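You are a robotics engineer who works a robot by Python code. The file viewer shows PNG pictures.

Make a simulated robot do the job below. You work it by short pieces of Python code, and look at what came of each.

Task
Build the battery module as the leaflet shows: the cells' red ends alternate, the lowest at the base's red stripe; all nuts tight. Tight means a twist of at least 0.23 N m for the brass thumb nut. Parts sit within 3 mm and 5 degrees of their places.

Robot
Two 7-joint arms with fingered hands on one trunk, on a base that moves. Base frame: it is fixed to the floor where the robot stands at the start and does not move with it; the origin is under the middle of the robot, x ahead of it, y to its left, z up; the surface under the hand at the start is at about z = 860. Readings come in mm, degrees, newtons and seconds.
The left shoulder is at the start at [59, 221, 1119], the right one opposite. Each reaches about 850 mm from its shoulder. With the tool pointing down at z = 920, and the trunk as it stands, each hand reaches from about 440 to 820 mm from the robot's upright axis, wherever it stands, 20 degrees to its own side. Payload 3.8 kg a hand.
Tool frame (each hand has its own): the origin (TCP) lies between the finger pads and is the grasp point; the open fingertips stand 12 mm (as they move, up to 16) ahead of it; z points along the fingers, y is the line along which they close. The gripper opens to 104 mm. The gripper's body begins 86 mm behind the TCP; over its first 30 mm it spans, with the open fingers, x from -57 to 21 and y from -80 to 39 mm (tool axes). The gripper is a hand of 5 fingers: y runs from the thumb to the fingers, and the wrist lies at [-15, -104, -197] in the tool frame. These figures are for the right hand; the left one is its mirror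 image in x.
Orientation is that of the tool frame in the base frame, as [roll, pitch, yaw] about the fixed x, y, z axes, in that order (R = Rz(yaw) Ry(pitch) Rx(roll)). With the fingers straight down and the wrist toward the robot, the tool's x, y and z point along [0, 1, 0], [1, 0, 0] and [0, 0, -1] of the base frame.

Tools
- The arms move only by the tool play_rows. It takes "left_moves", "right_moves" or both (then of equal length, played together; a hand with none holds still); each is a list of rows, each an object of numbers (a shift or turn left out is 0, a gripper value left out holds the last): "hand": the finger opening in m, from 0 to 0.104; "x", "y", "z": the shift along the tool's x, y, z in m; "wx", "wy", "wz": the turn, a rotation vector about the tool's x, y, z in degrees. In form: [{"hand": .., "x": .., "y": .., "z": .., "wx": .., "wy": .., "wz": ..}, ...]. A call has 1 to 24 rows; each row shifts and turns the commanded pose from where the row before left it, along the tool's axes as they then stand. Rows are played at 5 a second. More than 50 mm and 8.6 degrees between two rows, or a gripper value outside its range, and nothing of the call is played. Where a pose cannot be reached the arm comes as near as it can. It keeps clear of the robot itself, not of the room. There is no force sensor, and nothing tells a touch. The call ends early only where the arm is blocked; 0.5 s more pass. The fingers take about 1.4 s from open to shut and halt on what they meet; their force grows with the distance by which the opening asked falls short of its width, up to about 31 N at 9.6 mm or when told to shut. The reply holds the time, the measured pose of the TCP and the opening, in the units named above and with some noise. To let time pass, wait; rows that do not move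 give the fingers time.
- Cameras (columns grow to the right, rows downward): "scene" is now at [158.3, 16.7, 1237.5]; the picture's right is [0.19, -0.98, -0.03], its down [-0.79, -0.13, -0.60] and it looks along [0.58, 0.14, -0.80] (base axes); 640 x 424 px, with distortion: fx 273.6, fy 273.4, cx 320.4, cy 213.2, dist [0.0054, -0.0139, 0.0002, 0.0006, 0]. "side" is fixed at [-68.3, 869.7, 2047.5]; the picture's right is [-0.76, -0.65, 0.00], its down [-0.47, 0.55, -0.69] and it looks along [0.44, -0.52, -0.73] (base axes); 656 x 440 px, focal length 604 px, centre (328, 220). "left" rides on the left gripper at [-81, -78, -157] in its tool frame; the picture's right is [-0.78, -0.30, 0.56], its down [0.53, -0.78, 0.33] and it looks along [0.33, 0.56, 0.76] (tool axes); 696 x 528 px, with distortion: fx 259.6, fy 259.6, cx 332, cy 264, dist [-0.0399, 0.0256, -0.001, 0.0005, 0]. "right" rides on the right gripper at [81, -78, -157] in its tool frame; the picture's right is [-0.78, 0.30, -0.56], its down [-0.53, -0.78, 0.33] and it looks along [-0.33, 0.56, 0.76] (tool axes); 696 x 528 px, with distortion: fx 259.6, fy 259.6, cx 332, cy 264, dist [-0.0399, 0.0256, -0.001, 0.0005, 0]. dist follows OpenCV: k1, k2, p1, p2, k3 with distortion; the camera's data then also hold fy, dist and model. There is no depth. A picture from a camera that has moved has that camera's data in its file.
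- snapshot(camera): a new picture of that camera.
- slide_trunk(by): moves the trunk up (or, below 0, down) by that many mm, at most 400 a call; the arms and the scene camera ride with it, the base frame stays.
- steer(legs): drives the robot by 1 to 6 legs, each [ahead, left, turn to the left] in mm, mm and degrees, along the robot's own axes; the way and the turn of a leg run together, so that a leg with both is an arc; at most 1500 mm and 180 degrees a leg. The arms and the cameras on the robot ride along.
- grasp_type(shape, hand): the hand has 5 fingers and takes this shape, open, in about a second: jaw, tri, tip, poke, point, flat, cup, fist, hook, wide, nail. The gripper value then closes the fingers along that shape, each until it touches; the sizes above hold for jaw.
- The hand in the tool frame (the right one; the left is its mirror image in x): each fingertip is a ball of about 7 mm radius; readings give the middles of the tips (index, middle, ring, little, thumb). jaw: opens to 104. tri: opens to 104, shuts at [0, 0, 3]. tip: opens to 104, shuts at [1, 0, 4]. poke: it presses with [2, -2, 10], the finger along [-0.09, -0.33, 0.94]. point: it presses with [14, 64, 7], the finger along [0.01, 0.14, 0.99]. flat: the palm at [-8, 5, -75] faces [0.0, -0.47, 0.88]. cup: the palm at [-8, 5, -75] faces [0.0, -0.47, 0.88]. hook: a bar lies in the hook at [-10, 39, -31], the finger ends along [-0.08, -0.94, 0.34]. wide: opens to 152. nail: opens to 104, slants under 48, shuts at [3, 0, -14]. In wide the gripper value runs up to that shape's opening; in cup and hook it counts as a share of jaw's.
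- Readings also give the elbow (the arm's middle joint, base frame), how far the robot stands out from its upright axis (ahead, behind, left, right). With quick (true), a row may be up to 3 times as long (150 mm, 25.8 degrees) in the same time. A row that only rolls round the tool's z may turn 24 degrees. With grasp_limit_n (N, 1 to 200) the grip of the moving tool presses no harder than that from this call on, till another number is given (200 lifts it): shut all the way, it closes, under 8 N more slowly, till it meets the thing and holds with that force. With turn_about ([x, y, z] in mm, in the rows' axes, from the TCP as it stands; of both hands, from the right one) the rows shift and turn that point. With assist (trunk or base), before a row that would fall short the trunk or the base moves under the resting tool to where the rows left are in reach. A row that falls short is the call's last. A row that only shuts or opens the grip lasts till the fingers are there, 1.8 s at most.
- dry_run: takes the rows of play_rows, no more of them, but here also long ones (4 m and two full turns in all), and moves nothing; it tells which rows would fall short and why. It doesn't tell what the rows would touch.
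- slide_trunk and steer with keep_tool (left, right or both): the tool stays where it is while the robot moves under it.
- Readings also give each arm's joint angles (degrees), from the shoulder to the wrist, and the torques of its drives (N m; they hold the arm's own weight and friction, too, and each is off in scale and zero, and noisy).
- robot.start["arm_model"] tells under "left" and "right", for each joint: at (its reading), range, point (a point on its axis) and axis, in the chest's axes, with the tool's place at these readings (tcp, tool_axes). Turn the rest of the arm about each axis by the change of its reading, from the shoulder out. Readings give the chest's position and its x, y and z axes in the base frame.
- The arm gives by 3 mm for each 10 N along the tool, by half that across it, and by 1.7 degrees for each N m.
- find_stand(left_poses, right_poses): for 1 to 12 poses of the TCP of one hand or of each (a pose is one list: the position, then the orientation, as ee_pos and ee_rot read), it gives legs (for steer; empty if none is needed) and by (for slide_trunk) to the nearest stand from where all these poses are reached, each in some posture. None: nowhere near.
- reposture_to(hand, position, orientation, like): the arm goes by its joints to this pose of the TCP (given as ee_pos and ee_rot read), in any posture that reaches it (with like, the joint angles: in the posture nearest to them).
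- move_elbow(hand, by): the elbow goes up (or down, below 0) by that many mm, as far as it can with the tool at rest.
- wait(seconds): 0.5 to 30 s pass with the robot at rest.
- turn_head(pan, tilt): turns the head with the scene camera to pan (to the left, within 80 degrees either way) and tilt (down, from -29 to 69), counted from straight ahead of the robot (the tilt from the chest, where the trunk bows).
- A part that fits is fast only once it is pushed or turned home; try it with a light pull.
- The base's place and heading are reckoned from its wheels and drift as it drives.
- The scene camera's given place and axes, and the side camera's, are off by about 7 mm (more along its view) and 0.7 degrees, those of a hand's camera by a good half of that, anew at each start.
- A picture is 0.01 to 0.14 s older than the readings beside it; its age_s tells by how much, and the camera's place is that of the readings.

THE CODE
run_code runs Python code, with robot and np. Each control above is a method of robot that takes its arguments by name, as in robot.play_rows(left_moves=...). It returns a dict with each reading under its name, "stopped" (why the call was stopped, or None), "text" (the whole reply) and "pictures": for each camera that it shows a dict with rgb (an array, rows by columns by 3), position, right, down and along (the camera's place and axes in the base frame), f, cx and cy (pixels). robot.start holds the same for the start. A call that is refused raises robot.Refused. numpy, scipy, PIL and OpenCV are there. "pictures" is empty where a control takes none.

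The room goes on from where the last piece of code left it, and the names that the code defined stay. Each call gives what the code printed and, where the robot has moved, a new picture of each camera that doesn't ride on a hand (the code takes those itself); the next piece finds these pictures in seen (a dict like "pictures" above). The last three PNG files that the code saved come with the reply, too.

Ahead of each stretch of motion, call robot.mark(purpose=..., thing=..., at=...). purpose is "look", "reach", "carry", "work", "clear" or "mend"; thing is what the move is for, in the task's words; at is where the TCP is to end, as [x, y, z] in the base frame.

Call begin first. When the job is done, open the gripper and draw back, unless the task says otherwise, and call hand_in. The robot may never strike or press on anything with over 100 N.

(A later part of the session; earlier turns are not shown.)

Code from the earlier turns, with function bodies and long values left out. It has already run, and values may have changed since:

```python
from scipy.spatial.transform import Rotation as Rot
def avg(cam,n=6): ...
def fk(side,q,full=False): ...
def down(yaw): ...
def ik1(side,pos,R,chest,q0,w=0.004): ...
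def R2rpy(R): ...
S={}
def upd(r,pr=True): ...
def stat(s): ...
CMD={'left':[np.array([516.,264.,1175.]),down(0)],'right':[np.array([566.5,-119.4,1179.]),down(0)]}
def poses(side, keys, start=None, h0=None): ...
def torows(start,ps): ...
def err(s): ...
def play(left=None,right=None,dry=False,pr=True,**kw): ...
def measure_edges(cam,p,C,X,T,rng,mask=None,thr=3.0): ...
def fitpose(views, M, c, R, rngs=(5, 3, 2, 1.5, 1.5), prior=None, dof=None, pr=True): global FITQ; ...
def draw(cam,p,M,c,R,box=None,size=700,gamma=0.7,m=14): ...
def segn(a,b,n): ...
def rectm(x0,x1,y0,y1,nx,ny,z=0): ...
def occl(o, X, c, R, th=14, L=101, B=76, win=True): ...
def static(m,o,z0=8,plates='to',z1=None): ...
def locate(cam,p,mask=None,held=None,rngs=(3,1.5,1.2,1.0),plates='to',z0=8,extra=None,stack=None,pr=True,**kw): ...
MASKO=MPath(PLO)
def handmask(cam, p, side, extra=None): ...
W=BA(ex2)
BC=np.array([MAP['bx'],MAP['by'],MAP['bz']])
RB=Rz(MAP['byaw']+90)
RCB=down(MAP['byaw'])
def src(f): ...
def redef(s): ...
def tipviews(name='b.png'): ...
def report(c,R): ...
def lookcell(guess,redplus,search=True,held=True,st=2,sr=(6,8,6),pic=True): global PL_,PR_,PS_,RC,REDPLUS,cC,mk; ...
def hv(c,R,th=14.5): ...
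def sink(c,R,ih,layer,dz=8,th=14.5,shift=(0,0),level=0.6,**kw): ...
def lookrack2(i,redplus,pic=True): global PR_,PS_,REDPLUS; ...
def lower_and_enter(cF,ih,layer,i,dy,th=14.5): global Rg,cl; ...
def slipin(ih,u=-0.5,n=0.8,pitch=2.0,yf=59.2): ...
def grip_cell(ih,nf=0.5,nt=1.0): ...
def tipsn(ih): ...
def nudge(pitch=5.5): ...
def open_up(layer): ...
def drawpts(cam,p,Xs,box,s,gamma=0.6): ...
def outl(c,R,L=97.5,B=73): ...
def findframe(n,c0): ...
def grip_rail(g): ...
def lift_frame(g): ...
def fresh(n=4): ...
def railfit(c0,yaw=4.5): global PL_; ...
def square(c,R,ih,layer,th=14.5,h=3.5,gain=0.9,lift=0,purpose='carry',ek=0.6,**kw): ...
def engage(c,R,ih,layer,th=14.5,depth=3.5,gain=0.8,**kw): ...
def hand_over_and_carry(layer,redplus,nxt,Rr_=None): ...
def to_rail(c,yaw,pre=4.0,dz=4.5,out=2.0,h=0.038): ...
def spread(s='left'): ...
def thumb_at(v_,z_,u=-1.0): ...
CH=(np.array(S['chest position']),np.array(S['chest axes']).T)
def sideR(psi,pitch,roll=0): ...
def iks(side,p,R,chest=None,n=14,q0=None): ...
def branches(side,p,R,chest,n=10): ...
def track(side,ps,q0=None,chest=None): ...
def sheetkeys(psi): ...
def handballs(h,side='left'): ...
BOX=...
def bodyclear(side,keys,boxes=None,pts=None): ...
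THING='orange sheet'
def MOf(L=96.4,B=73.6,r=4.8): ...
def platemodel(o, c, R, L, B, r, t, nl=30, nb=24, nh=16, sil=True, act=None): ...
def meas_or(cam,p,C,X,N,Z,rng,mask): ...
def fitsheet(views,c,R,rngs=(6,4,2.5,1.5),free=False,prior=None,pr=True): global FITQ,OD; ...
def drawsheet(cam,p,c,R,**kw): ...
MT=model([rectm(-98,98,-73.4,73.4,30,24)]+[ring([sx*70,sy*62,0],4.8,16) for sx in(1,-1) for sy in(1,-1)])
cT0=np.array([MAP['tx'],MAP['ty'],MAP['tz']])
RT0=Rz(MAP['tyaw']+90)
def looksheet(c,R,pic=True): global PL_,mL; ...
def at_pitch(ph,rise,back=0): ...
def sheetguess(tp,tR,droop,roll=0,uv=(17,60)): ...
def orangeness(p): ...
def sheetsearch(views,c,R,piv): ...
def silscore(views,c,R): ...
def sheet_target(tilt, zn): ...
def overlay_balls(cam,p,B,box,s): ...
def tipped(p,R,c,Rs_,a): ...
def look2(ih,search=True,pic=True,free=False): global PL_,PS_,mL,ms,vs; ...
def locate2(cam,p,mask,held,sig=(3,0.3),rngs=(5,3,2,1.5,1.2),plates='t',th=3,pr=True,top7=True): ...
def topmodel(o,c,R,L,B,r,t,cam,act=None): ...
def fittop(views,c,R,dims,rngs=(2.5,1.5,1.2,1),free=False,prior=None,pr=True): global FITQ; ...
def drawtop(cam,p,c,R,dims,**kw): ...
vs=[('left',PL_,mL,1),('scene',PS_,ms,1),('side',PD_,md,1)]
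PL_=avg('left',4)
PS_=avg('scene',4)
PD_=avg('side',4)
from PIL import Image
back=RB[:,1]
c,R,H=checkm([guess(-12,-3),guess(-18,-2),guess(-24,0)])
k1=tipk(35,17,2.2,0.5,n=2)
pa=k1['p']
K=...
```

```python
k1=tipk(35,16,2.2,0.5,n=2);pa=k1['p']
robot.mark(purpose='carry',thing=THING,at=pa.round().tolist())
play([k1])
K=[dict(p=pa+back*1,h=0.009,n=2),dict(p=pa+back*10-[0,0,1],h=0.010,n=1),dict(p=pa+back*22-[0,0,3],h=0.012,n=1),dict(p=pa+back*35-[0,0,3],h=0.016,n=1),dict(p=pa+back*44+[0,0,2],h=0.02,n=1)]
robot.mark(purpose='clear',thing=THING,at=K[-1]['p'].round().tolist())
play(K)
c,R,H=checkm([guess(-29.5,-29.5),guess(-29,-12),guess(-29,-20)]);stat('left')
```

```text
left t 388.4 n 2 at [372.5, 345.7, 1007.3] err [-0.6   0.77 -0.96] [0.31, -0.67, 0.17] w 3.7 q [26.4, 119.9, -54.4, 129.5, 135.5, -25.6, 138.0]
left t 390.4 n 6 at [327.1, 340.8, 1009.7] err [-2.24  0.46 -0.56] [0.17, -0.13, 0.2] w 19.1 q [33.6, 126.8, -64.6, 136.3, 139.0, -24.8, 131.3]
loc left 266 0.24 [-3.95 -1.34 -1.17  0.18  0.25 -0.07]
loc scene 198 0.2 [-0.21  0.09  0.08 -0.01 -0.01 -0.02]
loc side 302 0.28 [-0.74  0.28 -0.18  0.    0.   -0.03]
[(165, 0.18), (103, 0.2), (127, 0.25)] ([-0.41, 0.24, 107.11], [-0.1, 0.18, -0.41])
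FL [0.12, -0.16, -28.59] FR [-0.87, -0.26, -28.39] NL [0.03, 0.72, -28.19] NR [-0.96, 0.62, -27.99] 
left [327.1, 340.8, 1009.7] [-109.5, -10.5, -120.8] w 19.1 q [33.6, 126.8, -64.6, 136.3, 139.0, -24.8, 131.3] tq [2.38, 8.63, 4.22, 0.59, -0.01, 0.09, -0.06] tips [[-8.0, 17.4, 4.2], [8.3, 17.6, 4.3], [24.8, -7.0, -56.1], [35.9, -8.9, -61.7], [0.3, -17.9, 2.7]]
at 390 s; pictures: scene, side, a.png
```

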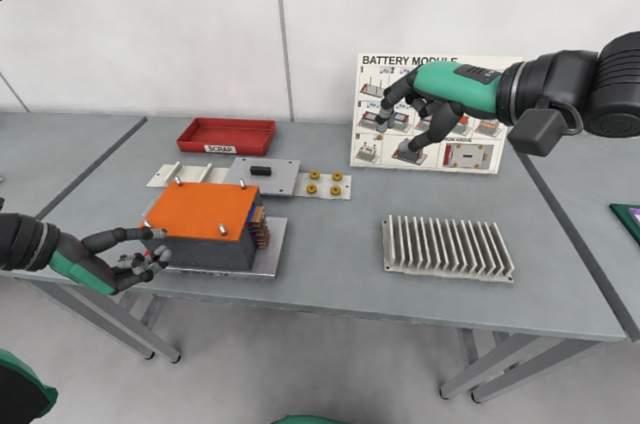

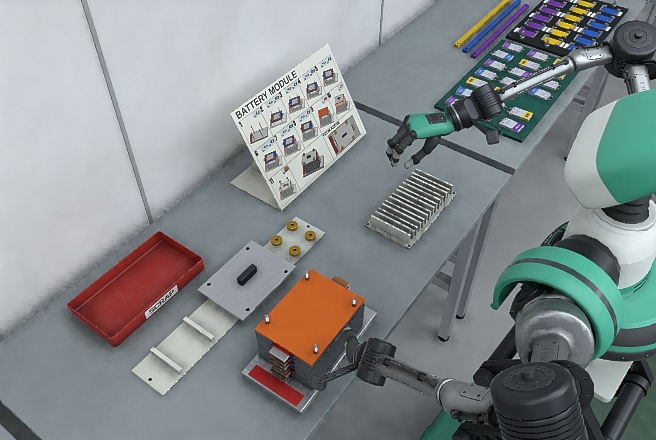

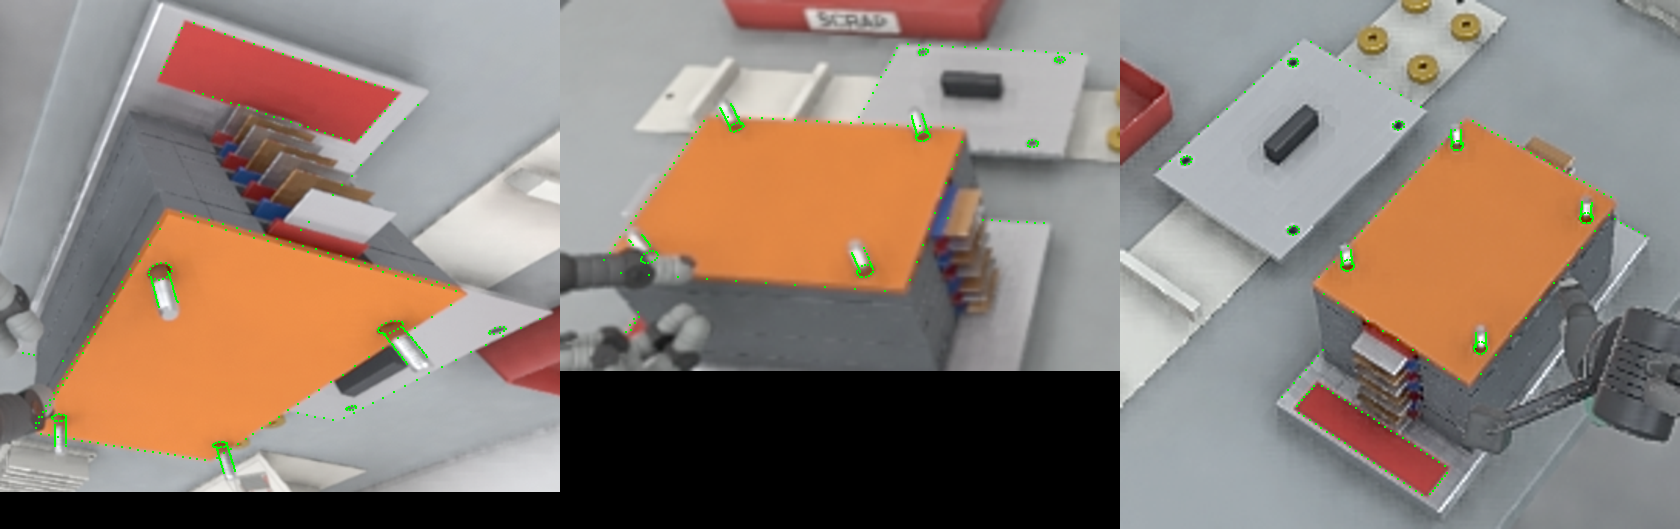

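```python
cSh,RSh=c.copy(),R.copy()
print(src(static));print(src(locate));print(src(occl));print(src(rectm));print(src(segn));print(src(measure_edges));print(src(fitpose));print(cT0,RT0,MT[0].shape,MT[0].min(0),MT[0].max(0));print(BOX['handle'],BOX['plate']);print({k:np.round(v,1).tolist() for k,v in W.items()})
```

```text
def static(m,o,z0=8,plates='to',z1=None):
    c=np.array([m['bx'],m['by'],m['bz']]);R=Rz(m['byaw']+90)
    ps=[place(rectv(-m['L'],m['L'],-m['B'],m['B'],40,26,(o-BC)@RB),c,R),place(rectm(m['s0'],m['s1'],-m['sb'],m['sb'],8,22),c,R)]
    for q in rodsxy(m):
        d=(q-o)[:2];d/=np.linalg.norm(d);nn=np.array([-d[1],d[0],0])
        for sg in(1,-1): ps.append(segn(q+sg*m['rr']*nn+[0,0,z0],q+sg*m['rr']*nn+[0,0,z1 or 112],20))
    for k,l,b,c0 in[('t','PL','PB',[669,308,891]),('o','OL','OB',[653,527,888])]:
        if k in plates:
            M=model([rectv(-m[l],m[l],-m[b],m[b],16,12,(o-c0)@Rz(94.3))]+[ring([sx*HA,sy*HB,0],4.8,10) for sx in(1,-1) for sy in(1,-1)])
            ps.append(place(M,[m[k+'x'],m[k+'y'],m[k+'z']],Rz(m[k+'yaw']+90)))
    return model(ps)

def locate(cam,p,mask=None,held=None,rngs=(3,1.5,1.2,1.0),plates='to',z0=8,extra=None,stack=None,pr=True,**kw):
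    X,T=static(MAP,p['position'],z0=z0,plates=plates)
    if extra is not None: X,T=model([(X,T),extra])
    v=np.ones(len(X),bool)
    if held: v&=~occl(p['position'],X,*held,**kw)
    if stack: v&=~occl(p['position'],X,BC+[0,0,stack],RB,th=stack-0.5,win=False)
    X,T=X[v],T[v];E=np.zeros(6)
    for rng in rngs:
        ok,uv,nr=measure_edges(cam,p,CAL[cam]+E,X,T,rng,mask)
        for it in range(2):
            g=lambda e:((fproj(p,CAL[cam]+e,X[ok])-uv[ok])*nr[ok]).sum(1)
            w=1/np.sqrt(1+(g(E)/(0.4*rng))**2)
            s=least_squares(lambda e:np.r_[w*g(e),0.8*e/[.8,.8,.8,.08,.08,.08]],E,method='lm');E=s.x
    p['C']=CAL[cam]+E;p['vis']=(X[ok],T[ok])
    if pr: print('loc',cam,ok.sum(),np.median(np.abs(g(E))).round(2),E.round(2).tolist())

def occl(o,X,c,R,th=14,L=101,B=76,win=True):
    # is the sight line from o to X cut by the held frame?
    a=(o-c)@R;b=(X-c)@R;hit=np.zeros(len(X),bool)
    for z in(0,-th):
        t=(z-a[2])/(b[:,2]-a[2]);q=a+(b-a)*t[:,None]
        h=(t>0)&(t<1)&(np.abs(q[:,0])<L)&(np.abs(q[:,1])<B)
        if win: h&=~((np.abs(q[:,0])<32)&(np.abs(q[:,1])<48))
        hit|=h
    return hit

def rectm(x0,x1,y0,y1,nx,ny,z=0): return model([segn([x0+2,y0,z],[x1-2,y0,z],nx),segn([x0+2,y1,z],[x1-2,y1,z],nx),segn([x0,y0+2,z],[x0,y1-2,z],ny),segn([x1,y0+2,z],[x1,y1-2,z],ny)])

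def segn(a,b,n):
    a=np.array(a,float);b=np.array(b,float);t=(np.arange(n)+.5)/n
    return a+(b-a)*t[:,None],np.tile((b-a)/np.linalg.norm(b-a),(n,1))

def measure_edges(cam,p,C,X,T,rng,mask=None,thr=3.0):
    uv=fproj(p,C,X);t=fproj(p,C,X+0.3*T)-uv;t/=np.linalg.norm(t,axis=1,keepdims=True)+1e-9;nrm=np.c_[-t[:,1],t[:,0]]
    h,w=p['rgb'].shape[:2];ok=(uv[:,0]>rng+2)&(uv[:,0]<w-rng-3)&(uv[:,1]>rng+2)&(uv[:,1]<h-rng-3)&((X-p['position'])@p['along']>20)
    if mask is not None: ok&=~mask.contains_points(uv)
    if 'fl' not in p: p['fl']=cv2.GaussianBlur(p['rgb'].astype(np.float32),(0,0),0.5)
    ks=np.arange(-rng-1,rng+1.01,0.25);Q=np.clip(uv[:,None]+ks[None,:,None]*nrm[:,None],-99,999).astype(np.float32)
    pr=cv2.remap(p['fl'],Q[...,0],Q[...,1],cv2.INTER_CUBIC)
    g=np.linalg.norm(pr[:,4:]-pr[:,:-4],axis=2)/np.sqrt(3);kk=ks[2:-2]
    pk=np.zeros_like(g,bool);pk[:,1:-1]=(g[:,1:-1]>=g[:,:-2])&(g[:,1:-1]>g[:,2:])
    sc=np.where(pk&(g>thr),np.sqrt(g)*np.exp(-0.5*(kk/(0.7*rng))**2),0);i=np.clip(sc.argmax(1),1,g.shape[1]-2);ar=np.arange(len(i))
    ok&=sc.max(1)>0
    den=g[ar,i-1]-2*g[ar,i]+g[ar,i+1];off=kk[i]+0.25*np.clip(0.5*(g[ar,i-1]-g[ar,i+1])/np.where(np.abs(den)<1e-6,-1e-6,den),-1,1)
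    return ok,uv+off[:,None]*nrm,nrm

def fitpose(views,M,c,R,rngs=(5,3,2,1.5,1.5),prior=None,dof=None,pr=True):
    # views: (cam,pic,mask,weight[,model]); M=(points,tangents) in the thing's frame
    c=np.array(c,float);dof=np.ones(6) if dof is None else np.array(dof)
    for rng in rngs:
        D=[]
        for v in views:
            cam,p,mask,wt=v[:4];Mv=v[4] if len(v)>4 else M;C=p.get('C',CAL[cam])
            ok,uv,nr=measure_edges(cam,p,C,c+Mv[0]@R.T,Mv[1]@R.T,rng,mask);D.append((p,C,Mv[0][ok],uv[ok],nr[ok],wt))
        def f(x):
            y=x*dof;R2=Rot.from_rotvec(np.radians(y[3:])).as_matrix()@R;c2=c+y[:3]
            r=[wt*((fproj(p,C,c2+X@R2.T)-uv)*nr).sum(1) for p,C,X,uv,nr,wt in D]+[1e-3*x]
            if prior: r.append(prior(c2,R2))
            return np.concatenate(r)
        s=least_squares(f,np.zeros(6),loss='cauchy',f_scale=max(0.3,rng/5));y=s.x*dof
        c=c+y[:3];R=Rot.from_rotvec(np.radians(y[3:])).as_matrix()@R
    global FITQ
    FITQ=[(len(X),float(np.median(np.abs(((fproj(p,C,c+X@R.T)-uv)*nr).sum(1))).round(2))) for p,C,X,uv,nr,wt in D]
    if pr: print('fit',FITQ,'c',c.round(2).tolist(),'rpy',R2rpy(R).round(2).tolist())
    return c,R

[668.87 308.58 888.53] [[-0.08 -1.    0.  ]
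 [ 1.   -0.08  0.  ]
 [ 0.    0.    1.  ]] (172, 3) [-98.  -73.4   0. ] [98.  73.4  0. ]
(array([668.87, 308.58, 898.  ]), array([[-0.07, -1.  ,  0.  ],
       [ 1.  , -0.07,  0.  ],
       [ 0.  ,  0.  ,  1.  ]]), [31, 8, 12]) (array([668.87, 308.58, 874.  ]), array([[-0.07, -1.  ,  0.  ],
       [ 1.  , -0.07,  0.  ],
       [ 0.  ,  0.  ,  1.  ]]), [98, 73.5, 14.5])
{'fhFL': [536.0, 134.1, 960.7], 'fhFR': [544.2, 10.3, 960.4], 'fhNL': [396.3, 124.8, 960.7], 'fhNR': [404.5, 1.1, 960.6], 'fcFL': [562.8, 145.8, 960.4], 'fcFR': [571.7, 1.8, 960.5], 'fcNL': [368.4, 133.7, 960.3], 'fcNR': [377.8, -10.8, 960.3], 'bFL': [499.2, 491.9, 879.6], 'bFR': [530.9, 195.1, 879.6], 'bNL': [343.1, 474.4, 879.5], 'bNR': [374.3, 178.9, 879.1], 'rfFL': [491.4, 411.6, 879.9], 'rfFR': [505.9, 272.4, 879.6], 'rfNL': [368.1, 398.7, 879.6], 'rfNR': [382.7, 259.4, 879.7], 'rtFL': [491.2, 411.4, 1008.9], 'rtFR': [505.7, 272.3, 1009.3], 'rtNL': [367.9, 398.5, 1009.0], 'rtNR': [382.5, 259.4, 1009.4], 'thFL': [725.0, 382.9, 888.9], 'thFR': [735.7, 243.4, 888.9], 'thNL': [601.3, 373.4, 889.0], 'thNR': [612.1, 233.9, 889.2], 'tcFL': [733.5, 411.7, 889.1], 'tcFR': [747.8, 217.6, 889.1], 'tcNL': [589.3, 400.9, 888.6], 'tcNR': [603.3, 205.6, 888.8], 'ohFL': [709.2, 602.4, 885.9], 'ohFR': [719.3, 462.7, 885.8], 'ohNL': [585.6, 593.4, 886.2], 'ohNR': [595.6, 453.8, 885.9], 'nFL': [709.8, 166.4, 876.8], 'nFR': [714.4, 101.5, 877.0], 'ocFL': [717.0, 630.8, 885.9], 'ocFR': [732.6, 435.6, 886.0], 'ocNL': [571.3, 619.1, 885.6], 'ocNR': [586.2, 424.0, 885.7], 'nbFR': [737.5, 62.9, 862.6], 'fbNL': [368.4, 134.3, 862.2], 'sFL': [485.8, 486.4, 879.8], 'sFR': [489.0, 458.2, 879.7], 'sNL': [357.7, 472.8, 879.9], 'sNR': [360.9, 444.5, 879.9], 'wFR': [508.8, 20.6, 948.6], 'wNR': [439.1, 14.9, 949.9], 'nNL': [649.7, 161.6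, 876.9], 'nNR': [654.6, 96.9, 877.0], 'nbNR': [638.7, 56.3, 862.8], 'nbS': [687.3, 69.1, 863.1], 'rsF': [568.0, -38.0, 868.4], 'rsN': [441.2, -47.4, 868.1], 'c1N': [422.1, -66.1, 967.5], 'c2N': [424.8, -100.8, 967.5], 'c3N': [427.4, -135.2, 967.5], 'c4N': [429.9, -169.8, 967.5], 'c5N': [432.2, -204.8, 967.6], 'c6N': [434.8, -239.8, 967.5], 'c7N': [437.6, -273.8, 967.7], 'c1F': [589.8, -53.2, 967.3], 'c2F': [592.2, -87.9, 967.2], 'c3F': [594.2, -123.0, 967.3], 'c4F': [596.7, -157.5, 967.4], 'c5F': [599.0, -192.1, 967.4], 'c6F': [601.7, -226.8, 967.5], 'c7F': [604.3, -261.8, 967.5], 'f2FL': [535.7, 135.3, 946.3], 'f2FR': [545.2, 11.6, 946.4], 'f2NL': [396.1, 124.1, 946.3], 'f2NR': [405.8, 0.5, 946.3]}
at 390 s; pictures: none, as the robot has not moved
```

```python
redef('''
def boxm(o,lo,hi,n=(14,5,5),bottom=True):
    # visible edges of a box (thing frame), o = camera place in that frame
    lo=np.array(lo,float);hi=np.array(hi,float);ps=[];act=[]
    for ax in range(3):
        a,b=[i for i in range(3) if i!=ax]
        for sa in(0,1):
            for sb in(0,1):
                va=(o[a]>hi[a]) if sa else (o[a]<lo[a]);vb=(o[b]>hi[b]) if sb else (o[b]<lo[b])
                if va!=vb: act.append((ax,a,b,sa,sb))
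    return act
def boxe(act,lo,hi,n=(14,5,5)):
    ps=[]
    for ax,a,b,sa,sb in act:
        P=np.zeros(3);P[a]=(hi if sa else lo)[a];P[b]=(hi if sb else lo)[b];Q=P.copy();P[ax]=lo[ax]+1.5;Q[ax]=hi[ax]-1.5;ps.append(segn(P,Q,n[ax]))
    return model(ps)
def fithandle(views,c,R,x):
    x=np.array(x,float);lh=lambda x:([x[0]-x[2],x[1]-x[3],0],[x[0]+x[2],x[1]+x[3],x[4]])
    for rng in(3,2,1.5,1):
        D=[]
        for cam,p,m,wt in views:
            act=boxm((p['position']-c)@R,*lh(x));M=boxe(act,*lh(x));ok,uv,nr=measure_edges(cam,p,p['C'],*place(M,c,R),rng,m);D.append((p,act,ok,uv,nr,wt))
        g=lambda x:np.concatenate([wt*((fproj(p,p['C'],c+boxe(act,*lh(x))[0][ok]@R.T)-uv[ok])*nr[ok]).sum(1) for p,act,ok,uv,nr,wt in D])
        x=least_squares(g,x,loss='cauchy',f_scale=0.4).x
    print('handle',x.round(2),np.median(np.abs(g(x))).round(2))
    hcat([draw(cam,p,boxe(act,*lh(x)),c,R,size=600) for (cam,p,m,wt),(p_,act,*_) in zip(views,D)],'a.png');return x
''')
HX=fithandle(vs[1:],cT0,RT0,[0,0,30,7.5,20])
```

```text
handle [ 0.38 -0.56 27.21  7.09 21.16] 0.07
at 390 s; pictures: a.png
```

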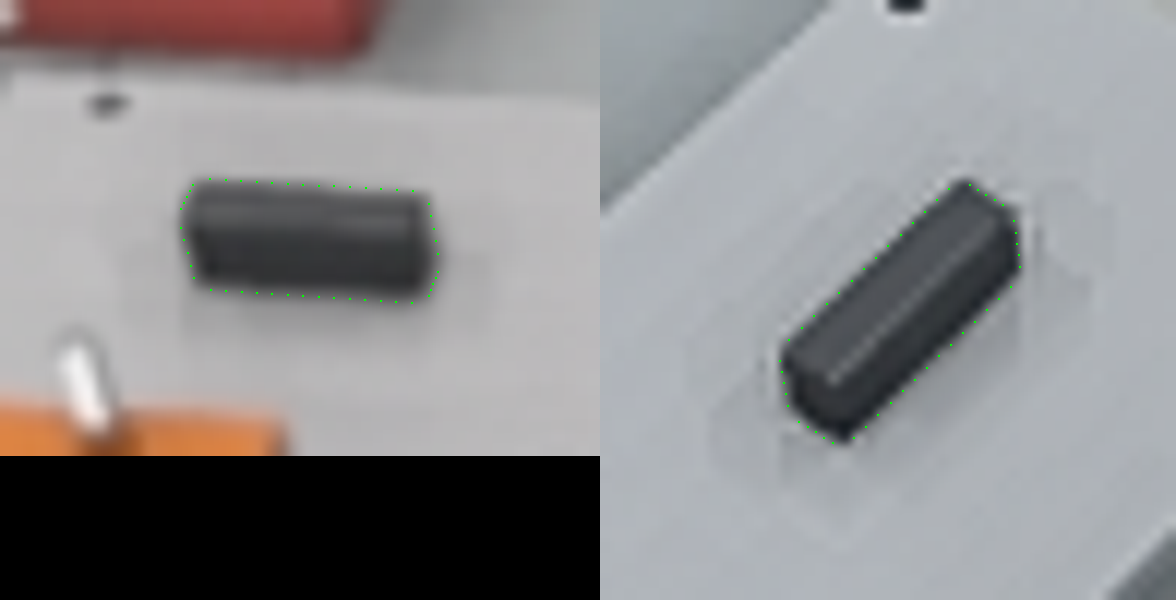

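```python
THING='top plate';RTG=down(4.33);gT=cT0+[0,0,14.8]
BOX['module']=(BC+[0,0,54],RB,[98,73,54])
p0,Ra=CMD['left']
def slerp(Ra,Rb,t): return Ra@Rot.from_rotvec(Rot.from_matrix(Ra.T@Rb).as_rotvec()*t).as_matrix()
print(np.degrees(Rot.from_matrix(Ra.T@RTG).magnitude()))
K=[dict(p=[390,335,1062],via=[325,340,1062],R=slerp(Ra,RTG,0.3),h=0.03),dict(p=gT+[0,0,45],via=[665,310,1070],R=RTG,h=0.040,n=10)]
bodyclear('left',K,boxes=['module','plate','handle','tabs']);r=play(K,dry=True)
for q,e,m in track('left',poses('left',K)+poses('left',[dict(p=gT),dict(p=gT+[0,0,140]),dict(p=np.r_[BC[:2],1035],R=RCB)],start=(gT+[0,0,45],RTG))): print(q.round(),round(e,2),round(m,1))
```

```text
157.46579467146702
left {'module': (29.1, 0), 'tabs': (56.4, 6), 'plate': (48.6, 15), 'handle': (32.0, 15), 'rods': (30.2, 4)}
16 rows; left hand would fall short: row 16 (row 16: joint 1, 2 at its end (1 is at the shoulder); short by 23.0 mm and 11.0 degrees; another posture of the arm reaches the last pose; with assist the robot looks for a place from which the rows are in reach)
left fingertips at the last pose, as now bent (base frame): [[686.0, 302.0, 946.0], [686.0, 319.0, 946.0], [659.0, 333.0, 1006.0], [657.0, 344.0, 1012.0], [651.0, 308.0, 947.0]]
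[ 37. 127. -63. 136. 134. -30. 131.] 0.01 7.8
[ 39. 127. -60. 136. 129. -34. 130.] 0.01 8.5
[ 40. 125. -57. 134. 125. -39. 129.] 0.01 9.9
[ 40. 122. -53. 132. 121. -42. 127.] 0.0 11.9
[ 38. 118. -48. 129. 116. -46. 125.] 0.0 14.6
[ 35. 113. -42. 126. 111. -51. 123.] 0.0 18.0
[ 38.  94. -35. 116.  96. -66. 121.] 0.01 27.6
[ 47.  77. -38. 107.  83. -78. 112.] 0.01 37.0
[ 55.  67. -42.  98.  75. -82. 100.] 0.01 32.7
[ 61.  59. -47.  89.  69. -83.  88.] 0.0 32.5
[ 65.  53. -51.  81.  65. -80.  77.] 0.0 34.7
[ 68.  49. -54.  75.  61. -77.  65.] 0.0 38.3
[ 69.  45. -57.  70.  58. -72.  55.] 0.0 42.8
[ 70.  43. -59.  66.  56. -67.  45.] 0.0 47.8
[ 69.  41. -61.  64.  54. -62.  36.] 0.0 53.3
[ 67.  41. -64.  64.  53. -56.  28.] 0.0 59.0
[ 66.  40. -64.  62.  52. -53.  28.] 0.0 60.3
[ 64.  39. -65.  60.  51. -51.  28.] 0.0 57.9
[ 67.  41. -64.  63.  52. -55.  28.] 0.0 60.1
[ 69.  42. -63.  66.  54. -59.  28.] 0.0 56.1
[ 72.  43. -62.  67.  55. -63.  27.] 0.0 52.2
[ 75.  43. -61.  68.  56. -67.  26.] 0.0 48.4
[ 72.  50. -61.  79.  56. -68.  31.] 0.0 47.0
[ 70.  56. -60.  89.  57. -69.  35.] 0.0 46.3
[ 68.  63. -60.  98.  57. -69.  39.] 0.0 46.0
[ 65.  69. -60. 106.  58. -68.  42.] 0.0 37.9
[ 64.  76. -60. 114.  59. -67.  46.] 0.0 30.3
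[ 62.  83. -60. 121.  60. -65.  48.] 0.0 23.3
[ 61.  90. -61. 127.  60. -62.  51.] 0.0 16.6
at 390 s; pictures: scene, side
```

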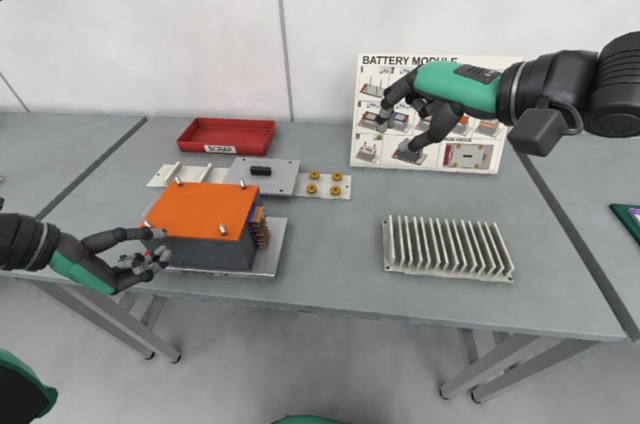

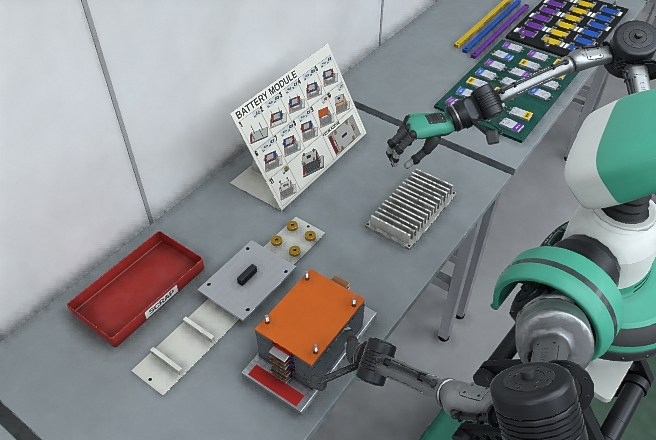

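```python
def tryk(K,side='left'):
    ps=poses(side,K);n=len(ps);st=max(1,int(np.ceil(n/24)));ii=list(range(n-1,-1,-st))[::-1]
    r=robot.dry_run(**{side+'_moves':torows(CMD[side],[ps[i] for i in ii])});return n,r['text'].split('\n')[0][:230]
for nm,K in {
 'a':[dict(p=[390,335,1062],via=[325,340,1062],R=slerp(Ra,RTG,0.3),h=0.03),dict(p=gT+[0,0,45],via=[665,310,1070],R=RTG,h=0.040)],
 'b':[dict(p=[440,330,1065],via=[325,340,1075],R=slerp(Ra,RTG,0.55),h=0.03),dict(p=gT+[0,0,45],via=[665,310,1070],R=RTG,h=0.040)],
 'c':[dict(p=[470,330,1065],via=[325,340,1085],R=slerp(Ra,RTG,0.75),h=0.03),dict(p=gT+[0,0,45],via=[665,310,1070],R=RTG,h=0.040,n=8)],
 'd':[dict(p=[520,330,1065],via=[325,340,1085],R=slerp(Ra,RTG,0.35),h=0.03),dict(p=gT+[0,0,45],via=[665,310,1070],R=RTG,h=0.040)],
 'e':[dict(p=[480,380,1055],via=[325,350,1075],R=slerp(Ra,RTG,0.55),h=0.03),dict(p=gT+[0,0,45],via=[665,340,1060],R=RTG,h=0.040)],
 'f':[dict(p=[480,290,1055],via=[325,340,1075],R=slerp(Ra,RTG,0.55),h=0.03),dict(p=gT+[0,0,45],via=[665,290,1060],R=RTG,h=0.040)],
}.items(): print(nm,tryk(K))
```

```text
a (20, 'left hand would fall short: row 19, 20 (row 19: joint 1, 2 at its end (1 is at the shoulder); short by 6.0 mm and 2.0 degrees; another posture of the arm reaches the last pose; with assist the robot looks for a place from which th')
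b (20, 'left hand would fall short: row 20 (row 20: joint 1, 2 at its end (1 is at the shoulder); short by 21.0 mm and 6.0 degrees; another posture of the arm reaches the last pose; with assist the robot looks for a place from which the r')
c (23, 'left hand would fall short: row 23 (row 23: joint 1, 2 at its end (1 is at the shoulder); short by 19.0 mm and 3.0 degrees; another posture of the arm reaches the last pose; with assist the robot looks for a place from which the r')
d (20, 'left hand would fall short: row 19, 20 (row 19: joint 1, 2 at its end (1 is at the shoulder); short by 6.0 mm and 2.0 degrees; another posture of the arm reaches the last pose; with assist the robot looks for a place from which th')
e (20, 'left hand would fall short: row 20 (row 20: joint 1, 2 at its end (1 is at the shoulder); short by 21.0 mm and 6.0 degrees; another posture of the arm reaches the last pose; with assist the robot looks for a place from which the r')
f (20, 'left hand would fall short: row 20 (row 20: joint 1, 2 at its end (1 is at the shoulder); short by 23.0 mm and 7.0 degrees; another posture of the arm reaches the last pose; with assist the robot looks for a place from which the r')
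at 390 s; pictures: scene, side
```

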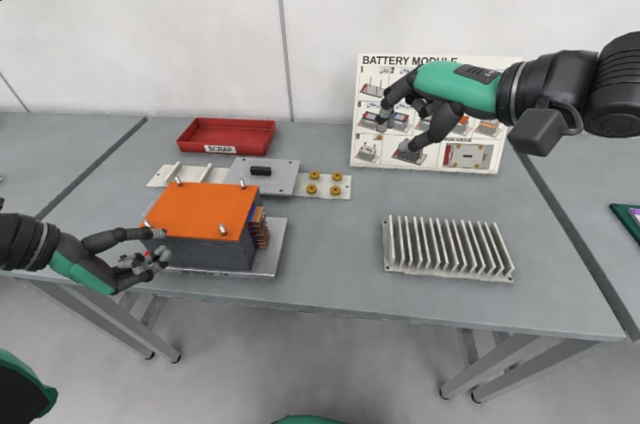

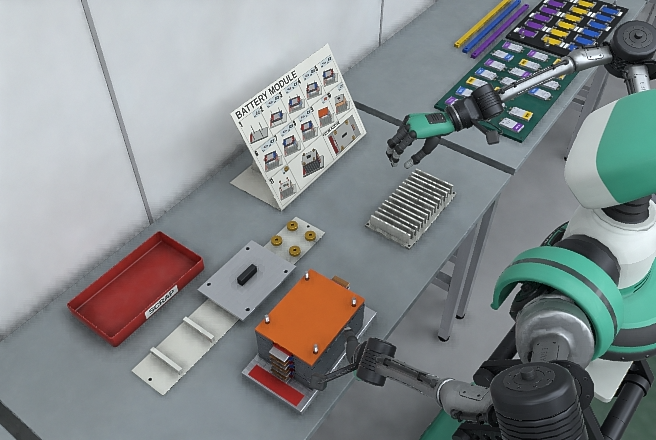

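```python
print([k for k in r.keys()]);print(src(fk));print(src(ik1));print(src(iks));print(CH)
q0=np.array(S['left_joint angles']);print(S['left_elbow'])
AM=robot.start['arm_model']['left'];print(AM)
```

```text
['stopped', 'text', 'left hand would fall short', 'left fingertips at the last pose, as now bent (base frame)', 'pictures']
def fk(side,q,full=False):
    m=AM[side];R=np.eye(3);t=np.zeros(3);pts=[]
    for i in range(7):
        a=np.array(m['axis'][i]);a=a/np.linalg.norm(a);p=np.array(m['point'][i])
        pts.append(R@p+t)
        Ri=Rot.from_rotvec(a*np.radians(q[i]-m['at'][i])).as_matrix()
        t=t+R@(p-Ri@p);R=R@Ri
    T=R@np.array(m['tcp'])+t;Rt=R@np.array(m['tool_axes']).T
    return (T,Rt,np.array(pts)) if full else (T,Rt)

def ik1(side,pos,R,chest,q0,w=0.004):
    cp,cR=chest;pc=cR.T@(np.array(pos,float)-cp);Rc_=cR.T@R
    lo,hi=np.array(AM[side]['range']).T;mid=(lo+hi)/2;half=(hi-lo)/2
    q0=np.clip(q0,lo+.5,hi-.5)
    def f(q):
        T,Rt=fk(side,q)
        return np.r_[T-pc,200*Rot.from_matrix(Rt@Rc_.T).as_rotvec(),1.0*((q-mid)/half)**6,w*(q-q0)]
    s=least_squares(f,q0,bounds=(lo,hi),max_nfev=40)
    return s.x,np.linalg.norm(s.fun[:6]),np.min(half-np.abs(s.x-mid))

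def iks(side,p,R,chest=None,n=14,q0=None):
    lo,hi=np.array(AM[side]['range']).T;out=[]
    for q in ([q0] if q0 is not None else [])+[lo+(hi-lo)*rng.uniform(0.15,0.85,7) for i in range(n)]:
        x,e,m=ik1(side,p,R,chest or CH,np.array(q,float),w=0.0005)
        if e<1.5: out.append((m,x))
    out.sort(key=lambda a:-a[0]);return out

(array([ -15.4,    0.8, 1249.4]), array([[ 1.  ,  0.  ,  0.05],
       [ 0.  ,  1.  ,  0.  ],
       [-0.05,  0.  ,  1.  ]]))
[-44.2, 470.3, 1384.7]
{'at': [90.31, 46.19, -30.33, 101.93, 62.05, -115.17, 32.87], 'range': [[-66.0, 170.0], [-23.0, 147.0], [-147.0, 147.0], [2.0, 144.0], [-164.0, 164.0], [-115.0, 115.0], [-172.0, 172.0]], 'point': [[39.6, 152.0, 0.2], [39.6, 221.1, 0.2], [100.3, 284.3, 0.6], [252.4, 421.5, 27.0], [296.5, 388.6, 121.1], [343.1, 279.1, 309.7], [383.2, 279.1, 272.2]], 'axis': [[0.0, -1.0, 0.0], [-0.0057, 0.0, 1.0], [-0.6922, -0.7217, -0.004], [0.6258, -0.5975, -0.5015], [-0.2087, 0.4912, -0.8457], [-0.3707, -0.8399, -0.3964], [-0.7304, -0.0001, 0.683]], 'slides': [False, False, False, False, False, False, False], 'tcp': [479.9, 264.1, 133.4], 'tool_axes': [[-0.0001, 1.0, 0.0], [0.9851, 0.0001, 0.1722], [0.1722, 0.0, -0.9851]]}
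at 390 s; pictures: none, as the robot has not moved
```

```python
AM=robot.start['arm_model']
CH=(np.array(S['chest position']),np.array(S['chest axes']).T);print(CH)
redef('''
def jpath(side,qa,qb,n=20,h=0.02):
    out=[]
    for t in np.linspace(0,1,n+1):
        T,Rt=fk(side,qa+(qb-qa)*t);out.append((CH[0]+CH[1]@T,CH[1]@Rt,h))
    return out
''')
tr=track('left',poses('left',[dict(p=[390,335,1062],via=[325,340,1062],R=slerp(Ra,RTG,0.3),h=0.03),dict(p=gT+[0,0,60],via=[665,310,1070],R=RTG,h=0.040)]));qb=tr[-1][0];print(qb)
for qa in (q0,tr[1][0],tr[3][0],tr[5][0]):
    ps=jpath('left',qa,qb);print(qa.round());print(np.array([p for p,R,h in ps])[::2].round().tolist());bodyclear('left',ps,boxes=['module','plate','handle','tabs'])
```

```text
(array([ -14.7,    0.9, 1250.1]), array([[ 1.  ,  0.  ,  0.05],
       [ 0.  ,  1.  ,  0.  ],
       [-0.05, -0.  ,  1.  ]]))
[ 68.17  41.73 -62.58  65.49  52.82 -57.94  27.93]
[ 34. 127. -65. 136. 139. -25. 131.]
[[329.0, 342.0, 1011.0], [361.0, 344.0, 1008.0], [393.0, 346.0, 1001.0], [426.0, 347.0, 992.0], [461.0, 347.0, 981.0], [496.0, 345.0, 970.0], [533.0, 342.0, 961.0], [569.0, 337.0, 954.0], [605.0, 330.0, 951.0], [639.0, 321.0, 954.0], [669.0, 309.0, 963.0]]
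left {'module': (-35.4, 9), 'tabs': (-21.3, 9), 'plate': (45.3, 15), 'handle': (30.8, 18), 'rods': (-23.7, 11)}
[ 39. 127. -60. 136. 129. -34. 130.]
[[334.0, 340.0, 1039.0], [367.0, 349.0, 1035.0], [401.0, 356.0, 1028.0], [435.0, 361.0, 1018.0], [470.0, 363.0, 1006.0], [506.0, 363.0, 993.0], [541.0, 359.0, 981.0], [576.0, 351.0, 971.0], [610.0, 340.0, 964.0], [641.0, 326.0, 961.0], [669.0, 309.0, 963.0]]
left {'module': (-11.7, 9), 'tabs': (7.4, 9), 'plate': (58.6, 17), 'handle': (37.6, 18), 'rods': (-11.4, 10)}
[ 40. 122. -53. 132. 121. -42. 127.]
[[354.0, 338.0, 1056.0], [388.0, 350.0, 1053.0], [421.0, 360.0, 1046.0], [454.0, 367.0, 1035.0], [487.0, 370.0, 1022.0], [520.0, 369.0, 1008.0], [553.0, 364.0, 994.0], [584.0, 356.0, 981.0], [615.0, 343.0, 971.0], [643.0, 327.0, 964.0], [669.0, 309.0, 963.0]]
left {'module': (5.2, 9), 'tabs': (29.7, 7), 'plate': (62.4, 19), 'handle': (40.9, 19), 'rods': (-5.7, 9)}
[ 36. 113. -43. 126. 111. -50. 123.]
[[390.0, 335.0, 1062.0], [421.0, 349.0, 1058.0], [451.0, 359.0, 1050.0], [480.0, 367.0, 1039.0], [509.0, 370.0, 1024.0], [538.0, 368.0, 1009.0], [566.0, 363.0, 994.0], [593.0, 353.0, 980.0], [619.0, 341.0, 970.0], [645.0, 326.0, 964.0], [669.0, 309.0, 963.0]]
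left {'module': (15.5, 8), 'tabs': (41.7, 8), 'plate': (61.8, 18), 'handle': (40.3, 18), 'rods': (3.6, 9)}
at 390 s; pictures: none, as the robot has not moved
```

```python
K=[dict(p=[375,338,1100],via=[325,340,1085],R=slerp(Ra,RTG,0.2),h=0.040)]
print(tryk(K));bodyclear('left',K,boxes=['module'])
tr=track('left',poses('left',K));qa=tr[-1][0];pE=np.array([655,309,1045.])
qb=ik1('left',pE,RTG,CH,np.array([70,43,-61,68,55,-66,27.]),w=0.02)[0];print(qa.round(),qb.round())
ps=jpath('left',qa,qb,h=0.04);print(np.array([p for p,R,h in ps])[::2].round().tolist());bodyclear('left',ps,boxes=['module','plate','handle','tabs'])
```

```text
(4, 'every row is in reach')
left {'module': (40.1, 0), 'rods': (50.5, 0)}
[ 42. 120. -46. 129. 123. -51. 130.] [ 73.  45. -59.  73.  55. -68.  28.]
[[375.0, 338.0, 1100.0], [403.0, 348.0, 1099.0], [431.0, 356.0, 1095.0], [459.0, 361.0, 1088.0], [488.0, 364.0, 1078.0], [517.0, 362.0, 1068.0], [546.0, 358.0, 1057.0], [575.0, 350.0, 1049.0], [603.0, 339.0, 1043.0], [630.0, 325.0, 1041.0], [655.0, 309.0, 1045.0]]
left {'module': (57.7, 10), 'tabs': (77.4, 7), 'plate': (137.3, 16), 'handle': (117.5, 18), 'rods': (44.0, 8)}
at 390 s; pictures: scene, side
```

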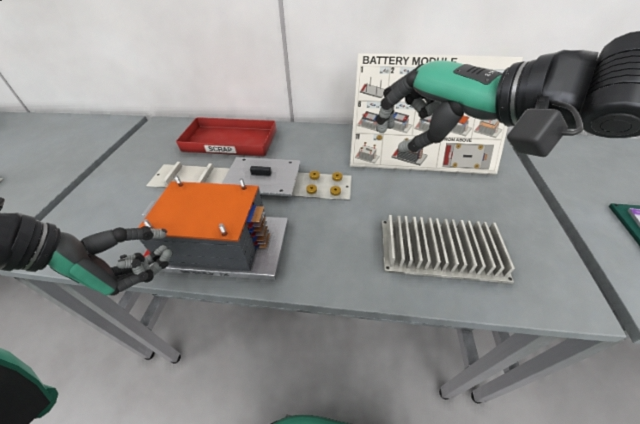

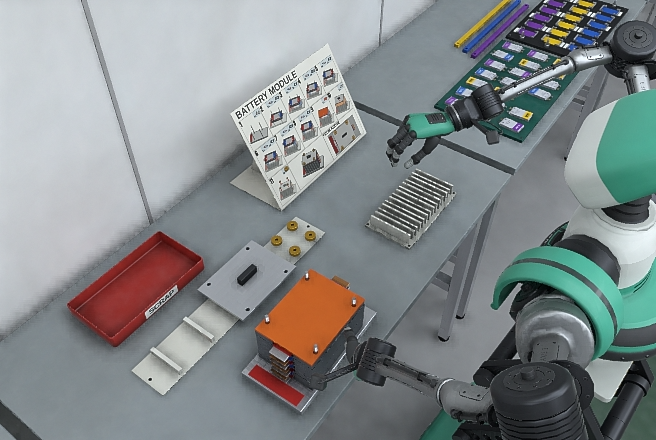

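```python
robot.mark(purpose='reach',thing=THING,at=gT.round().tolist())
play(K)
qa=np.array(S['left_joint angles']);CH=(np.array(S['chest position']),np.array(S['chest axes']).T)
ps=jpath('left',qa,qb,h=0.04);print(np.array([p for p,R,h in ps])[::2].round().tolist());bodyclear('left',ps,boxes=['module','plate','handle','tabs']);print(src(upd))
```

```text
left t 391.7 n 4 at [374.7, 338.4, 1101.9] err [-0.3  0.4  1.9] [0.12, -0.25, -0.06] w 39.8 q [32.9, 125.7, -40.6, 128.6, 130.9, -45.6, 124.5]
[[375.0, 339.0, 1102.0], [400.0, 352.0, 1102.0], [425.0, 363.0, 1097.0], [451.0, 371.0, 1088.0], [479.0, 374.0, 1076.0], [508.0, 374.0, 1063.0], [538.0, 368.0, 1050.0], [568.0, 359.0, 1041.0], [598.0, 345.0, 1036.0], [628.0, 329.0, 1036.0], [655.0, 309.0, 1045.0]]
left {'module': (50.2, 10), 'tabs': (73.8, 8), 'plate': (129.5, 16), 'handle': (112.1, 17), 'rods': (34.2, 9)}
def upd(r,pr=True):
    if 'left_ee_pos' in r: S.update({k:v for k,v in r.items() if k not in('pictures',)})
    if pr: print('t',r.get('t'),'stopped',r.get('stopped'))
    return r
at 392 s; pictures: scene, side
```

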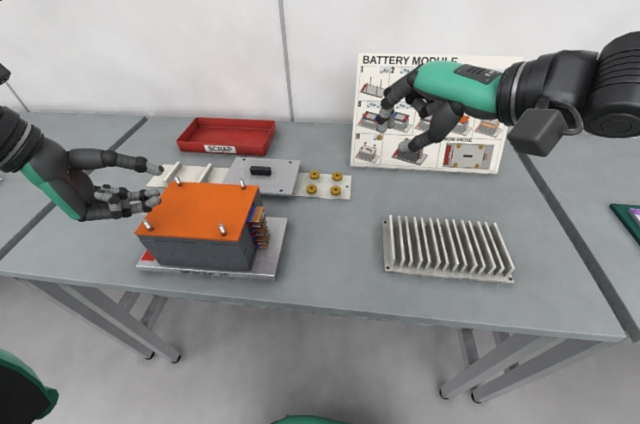

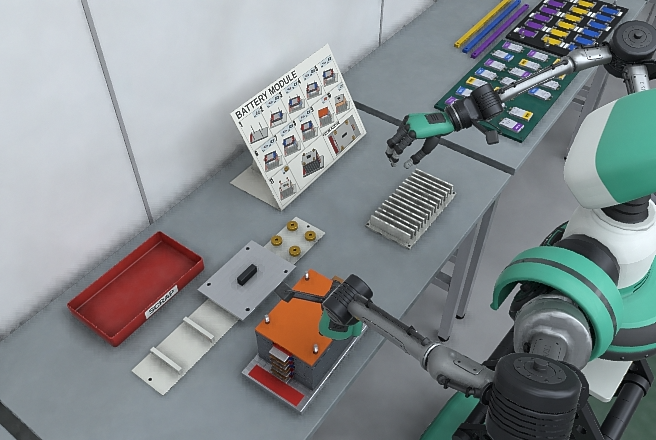

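```python
pE=np.array([660,309,1060.]);qb=ik1('left',pE,RTG,CH,qb,w=0.02)[0]
r=robot.reposture_to(hand='left',position=pE.tolist(),orientation=R2rpy(RTG).tolist(),like=qb.round(1).tolist());upd(r)
print(r['text'][:300]);stat('left');CMD['left']=[pE,RTG];print(err('left'))
```

```text
t 394.7 stopped None
t: 394.7
left_ee_pos: [660.2, 309.3, 1060.0]
left_ee_rot: [-179.7, 0.1, 94.3]
left_gripper_width: 40.0
left_shape: tri
left_fingertips: [[-8.3, 27.1, 4.5], [9.6, 26.7, 3.7], [24.0, -5.9, -54.4], [35.9, -8.9, -61.7], [1.3, -28.1, 3.4]]
left_joint angles: [75.9, 44.5, -60.2, 70.9, 56.5, -69.2, 27.0]
l
left [660.2, 309.3, 1060.0] [-179.7, 0.1, 94.3] w 40.0 q [75.9, 44.5, -60.2, 70.9, 56.5, -69.2, 27.0] tq [16.96, 3.17, 6.32, 4.38, -0.56, 0.67, -0.02] tips [[-8.3, 27.1, 4.5], [9.6, 26.7, 3.7], [24.0, -5.9, -54.4], [35.9, -8.9, -61.7], [1.3, -28.1, 3.4]]
(array([0.2, 0.3, 0. ]), array([-0.12,  0.29, -0.03]))
at 395 s; pictures: scene, side
```

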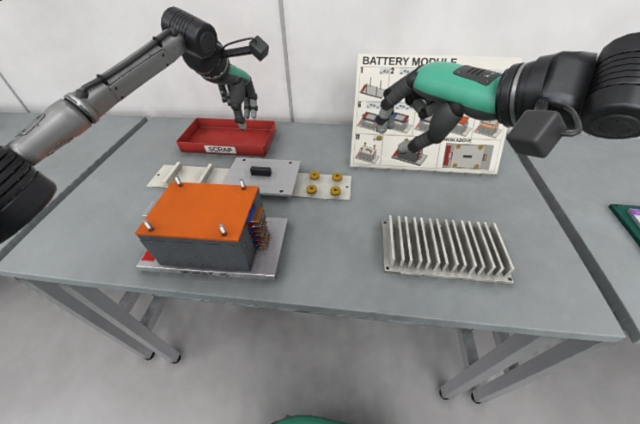

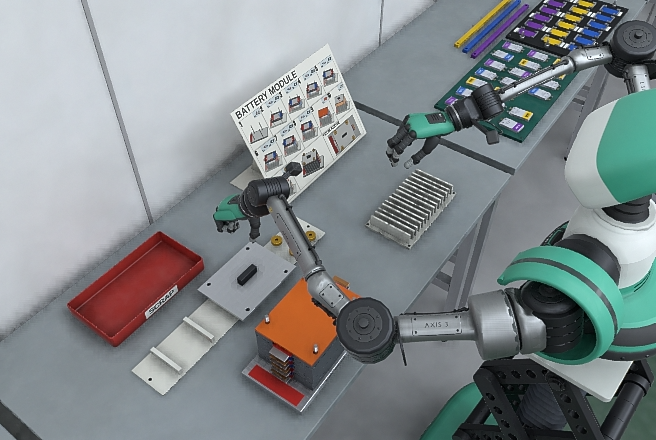

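```python
PL_=avg('left',6);PLa=PL_
Image.fromarray(PL_['rgb']).resize((1392,1056),Image.BICUBIC).save('b.png')
m=handmask('left',PL_,'left',MASKO)
c1,R1=fitpose([('left',PL_,m,1)],MT,cT0,RT0,rngs=(4,2.5,1.5,1));print(cT0)
draw('left',PL_,MT,c1,R1,size=800).save('a.png')
print(tryk([dict(p=gT+[0,0,40]),dict(p=gT),dict(p=gT+[0,0,140]),dict(p=np.r_[BC[:2],1035],R=RCB)]))
```

```text
fit [(148, 0.12)] c [669.04, 307.98, 888.98] rpy [0.18, -0.15, 94.35]
[668.87 308.58 888.53]
(17, 'every row is in reach')
at 395 s; pictures: scene, side, b.png, a.png
```

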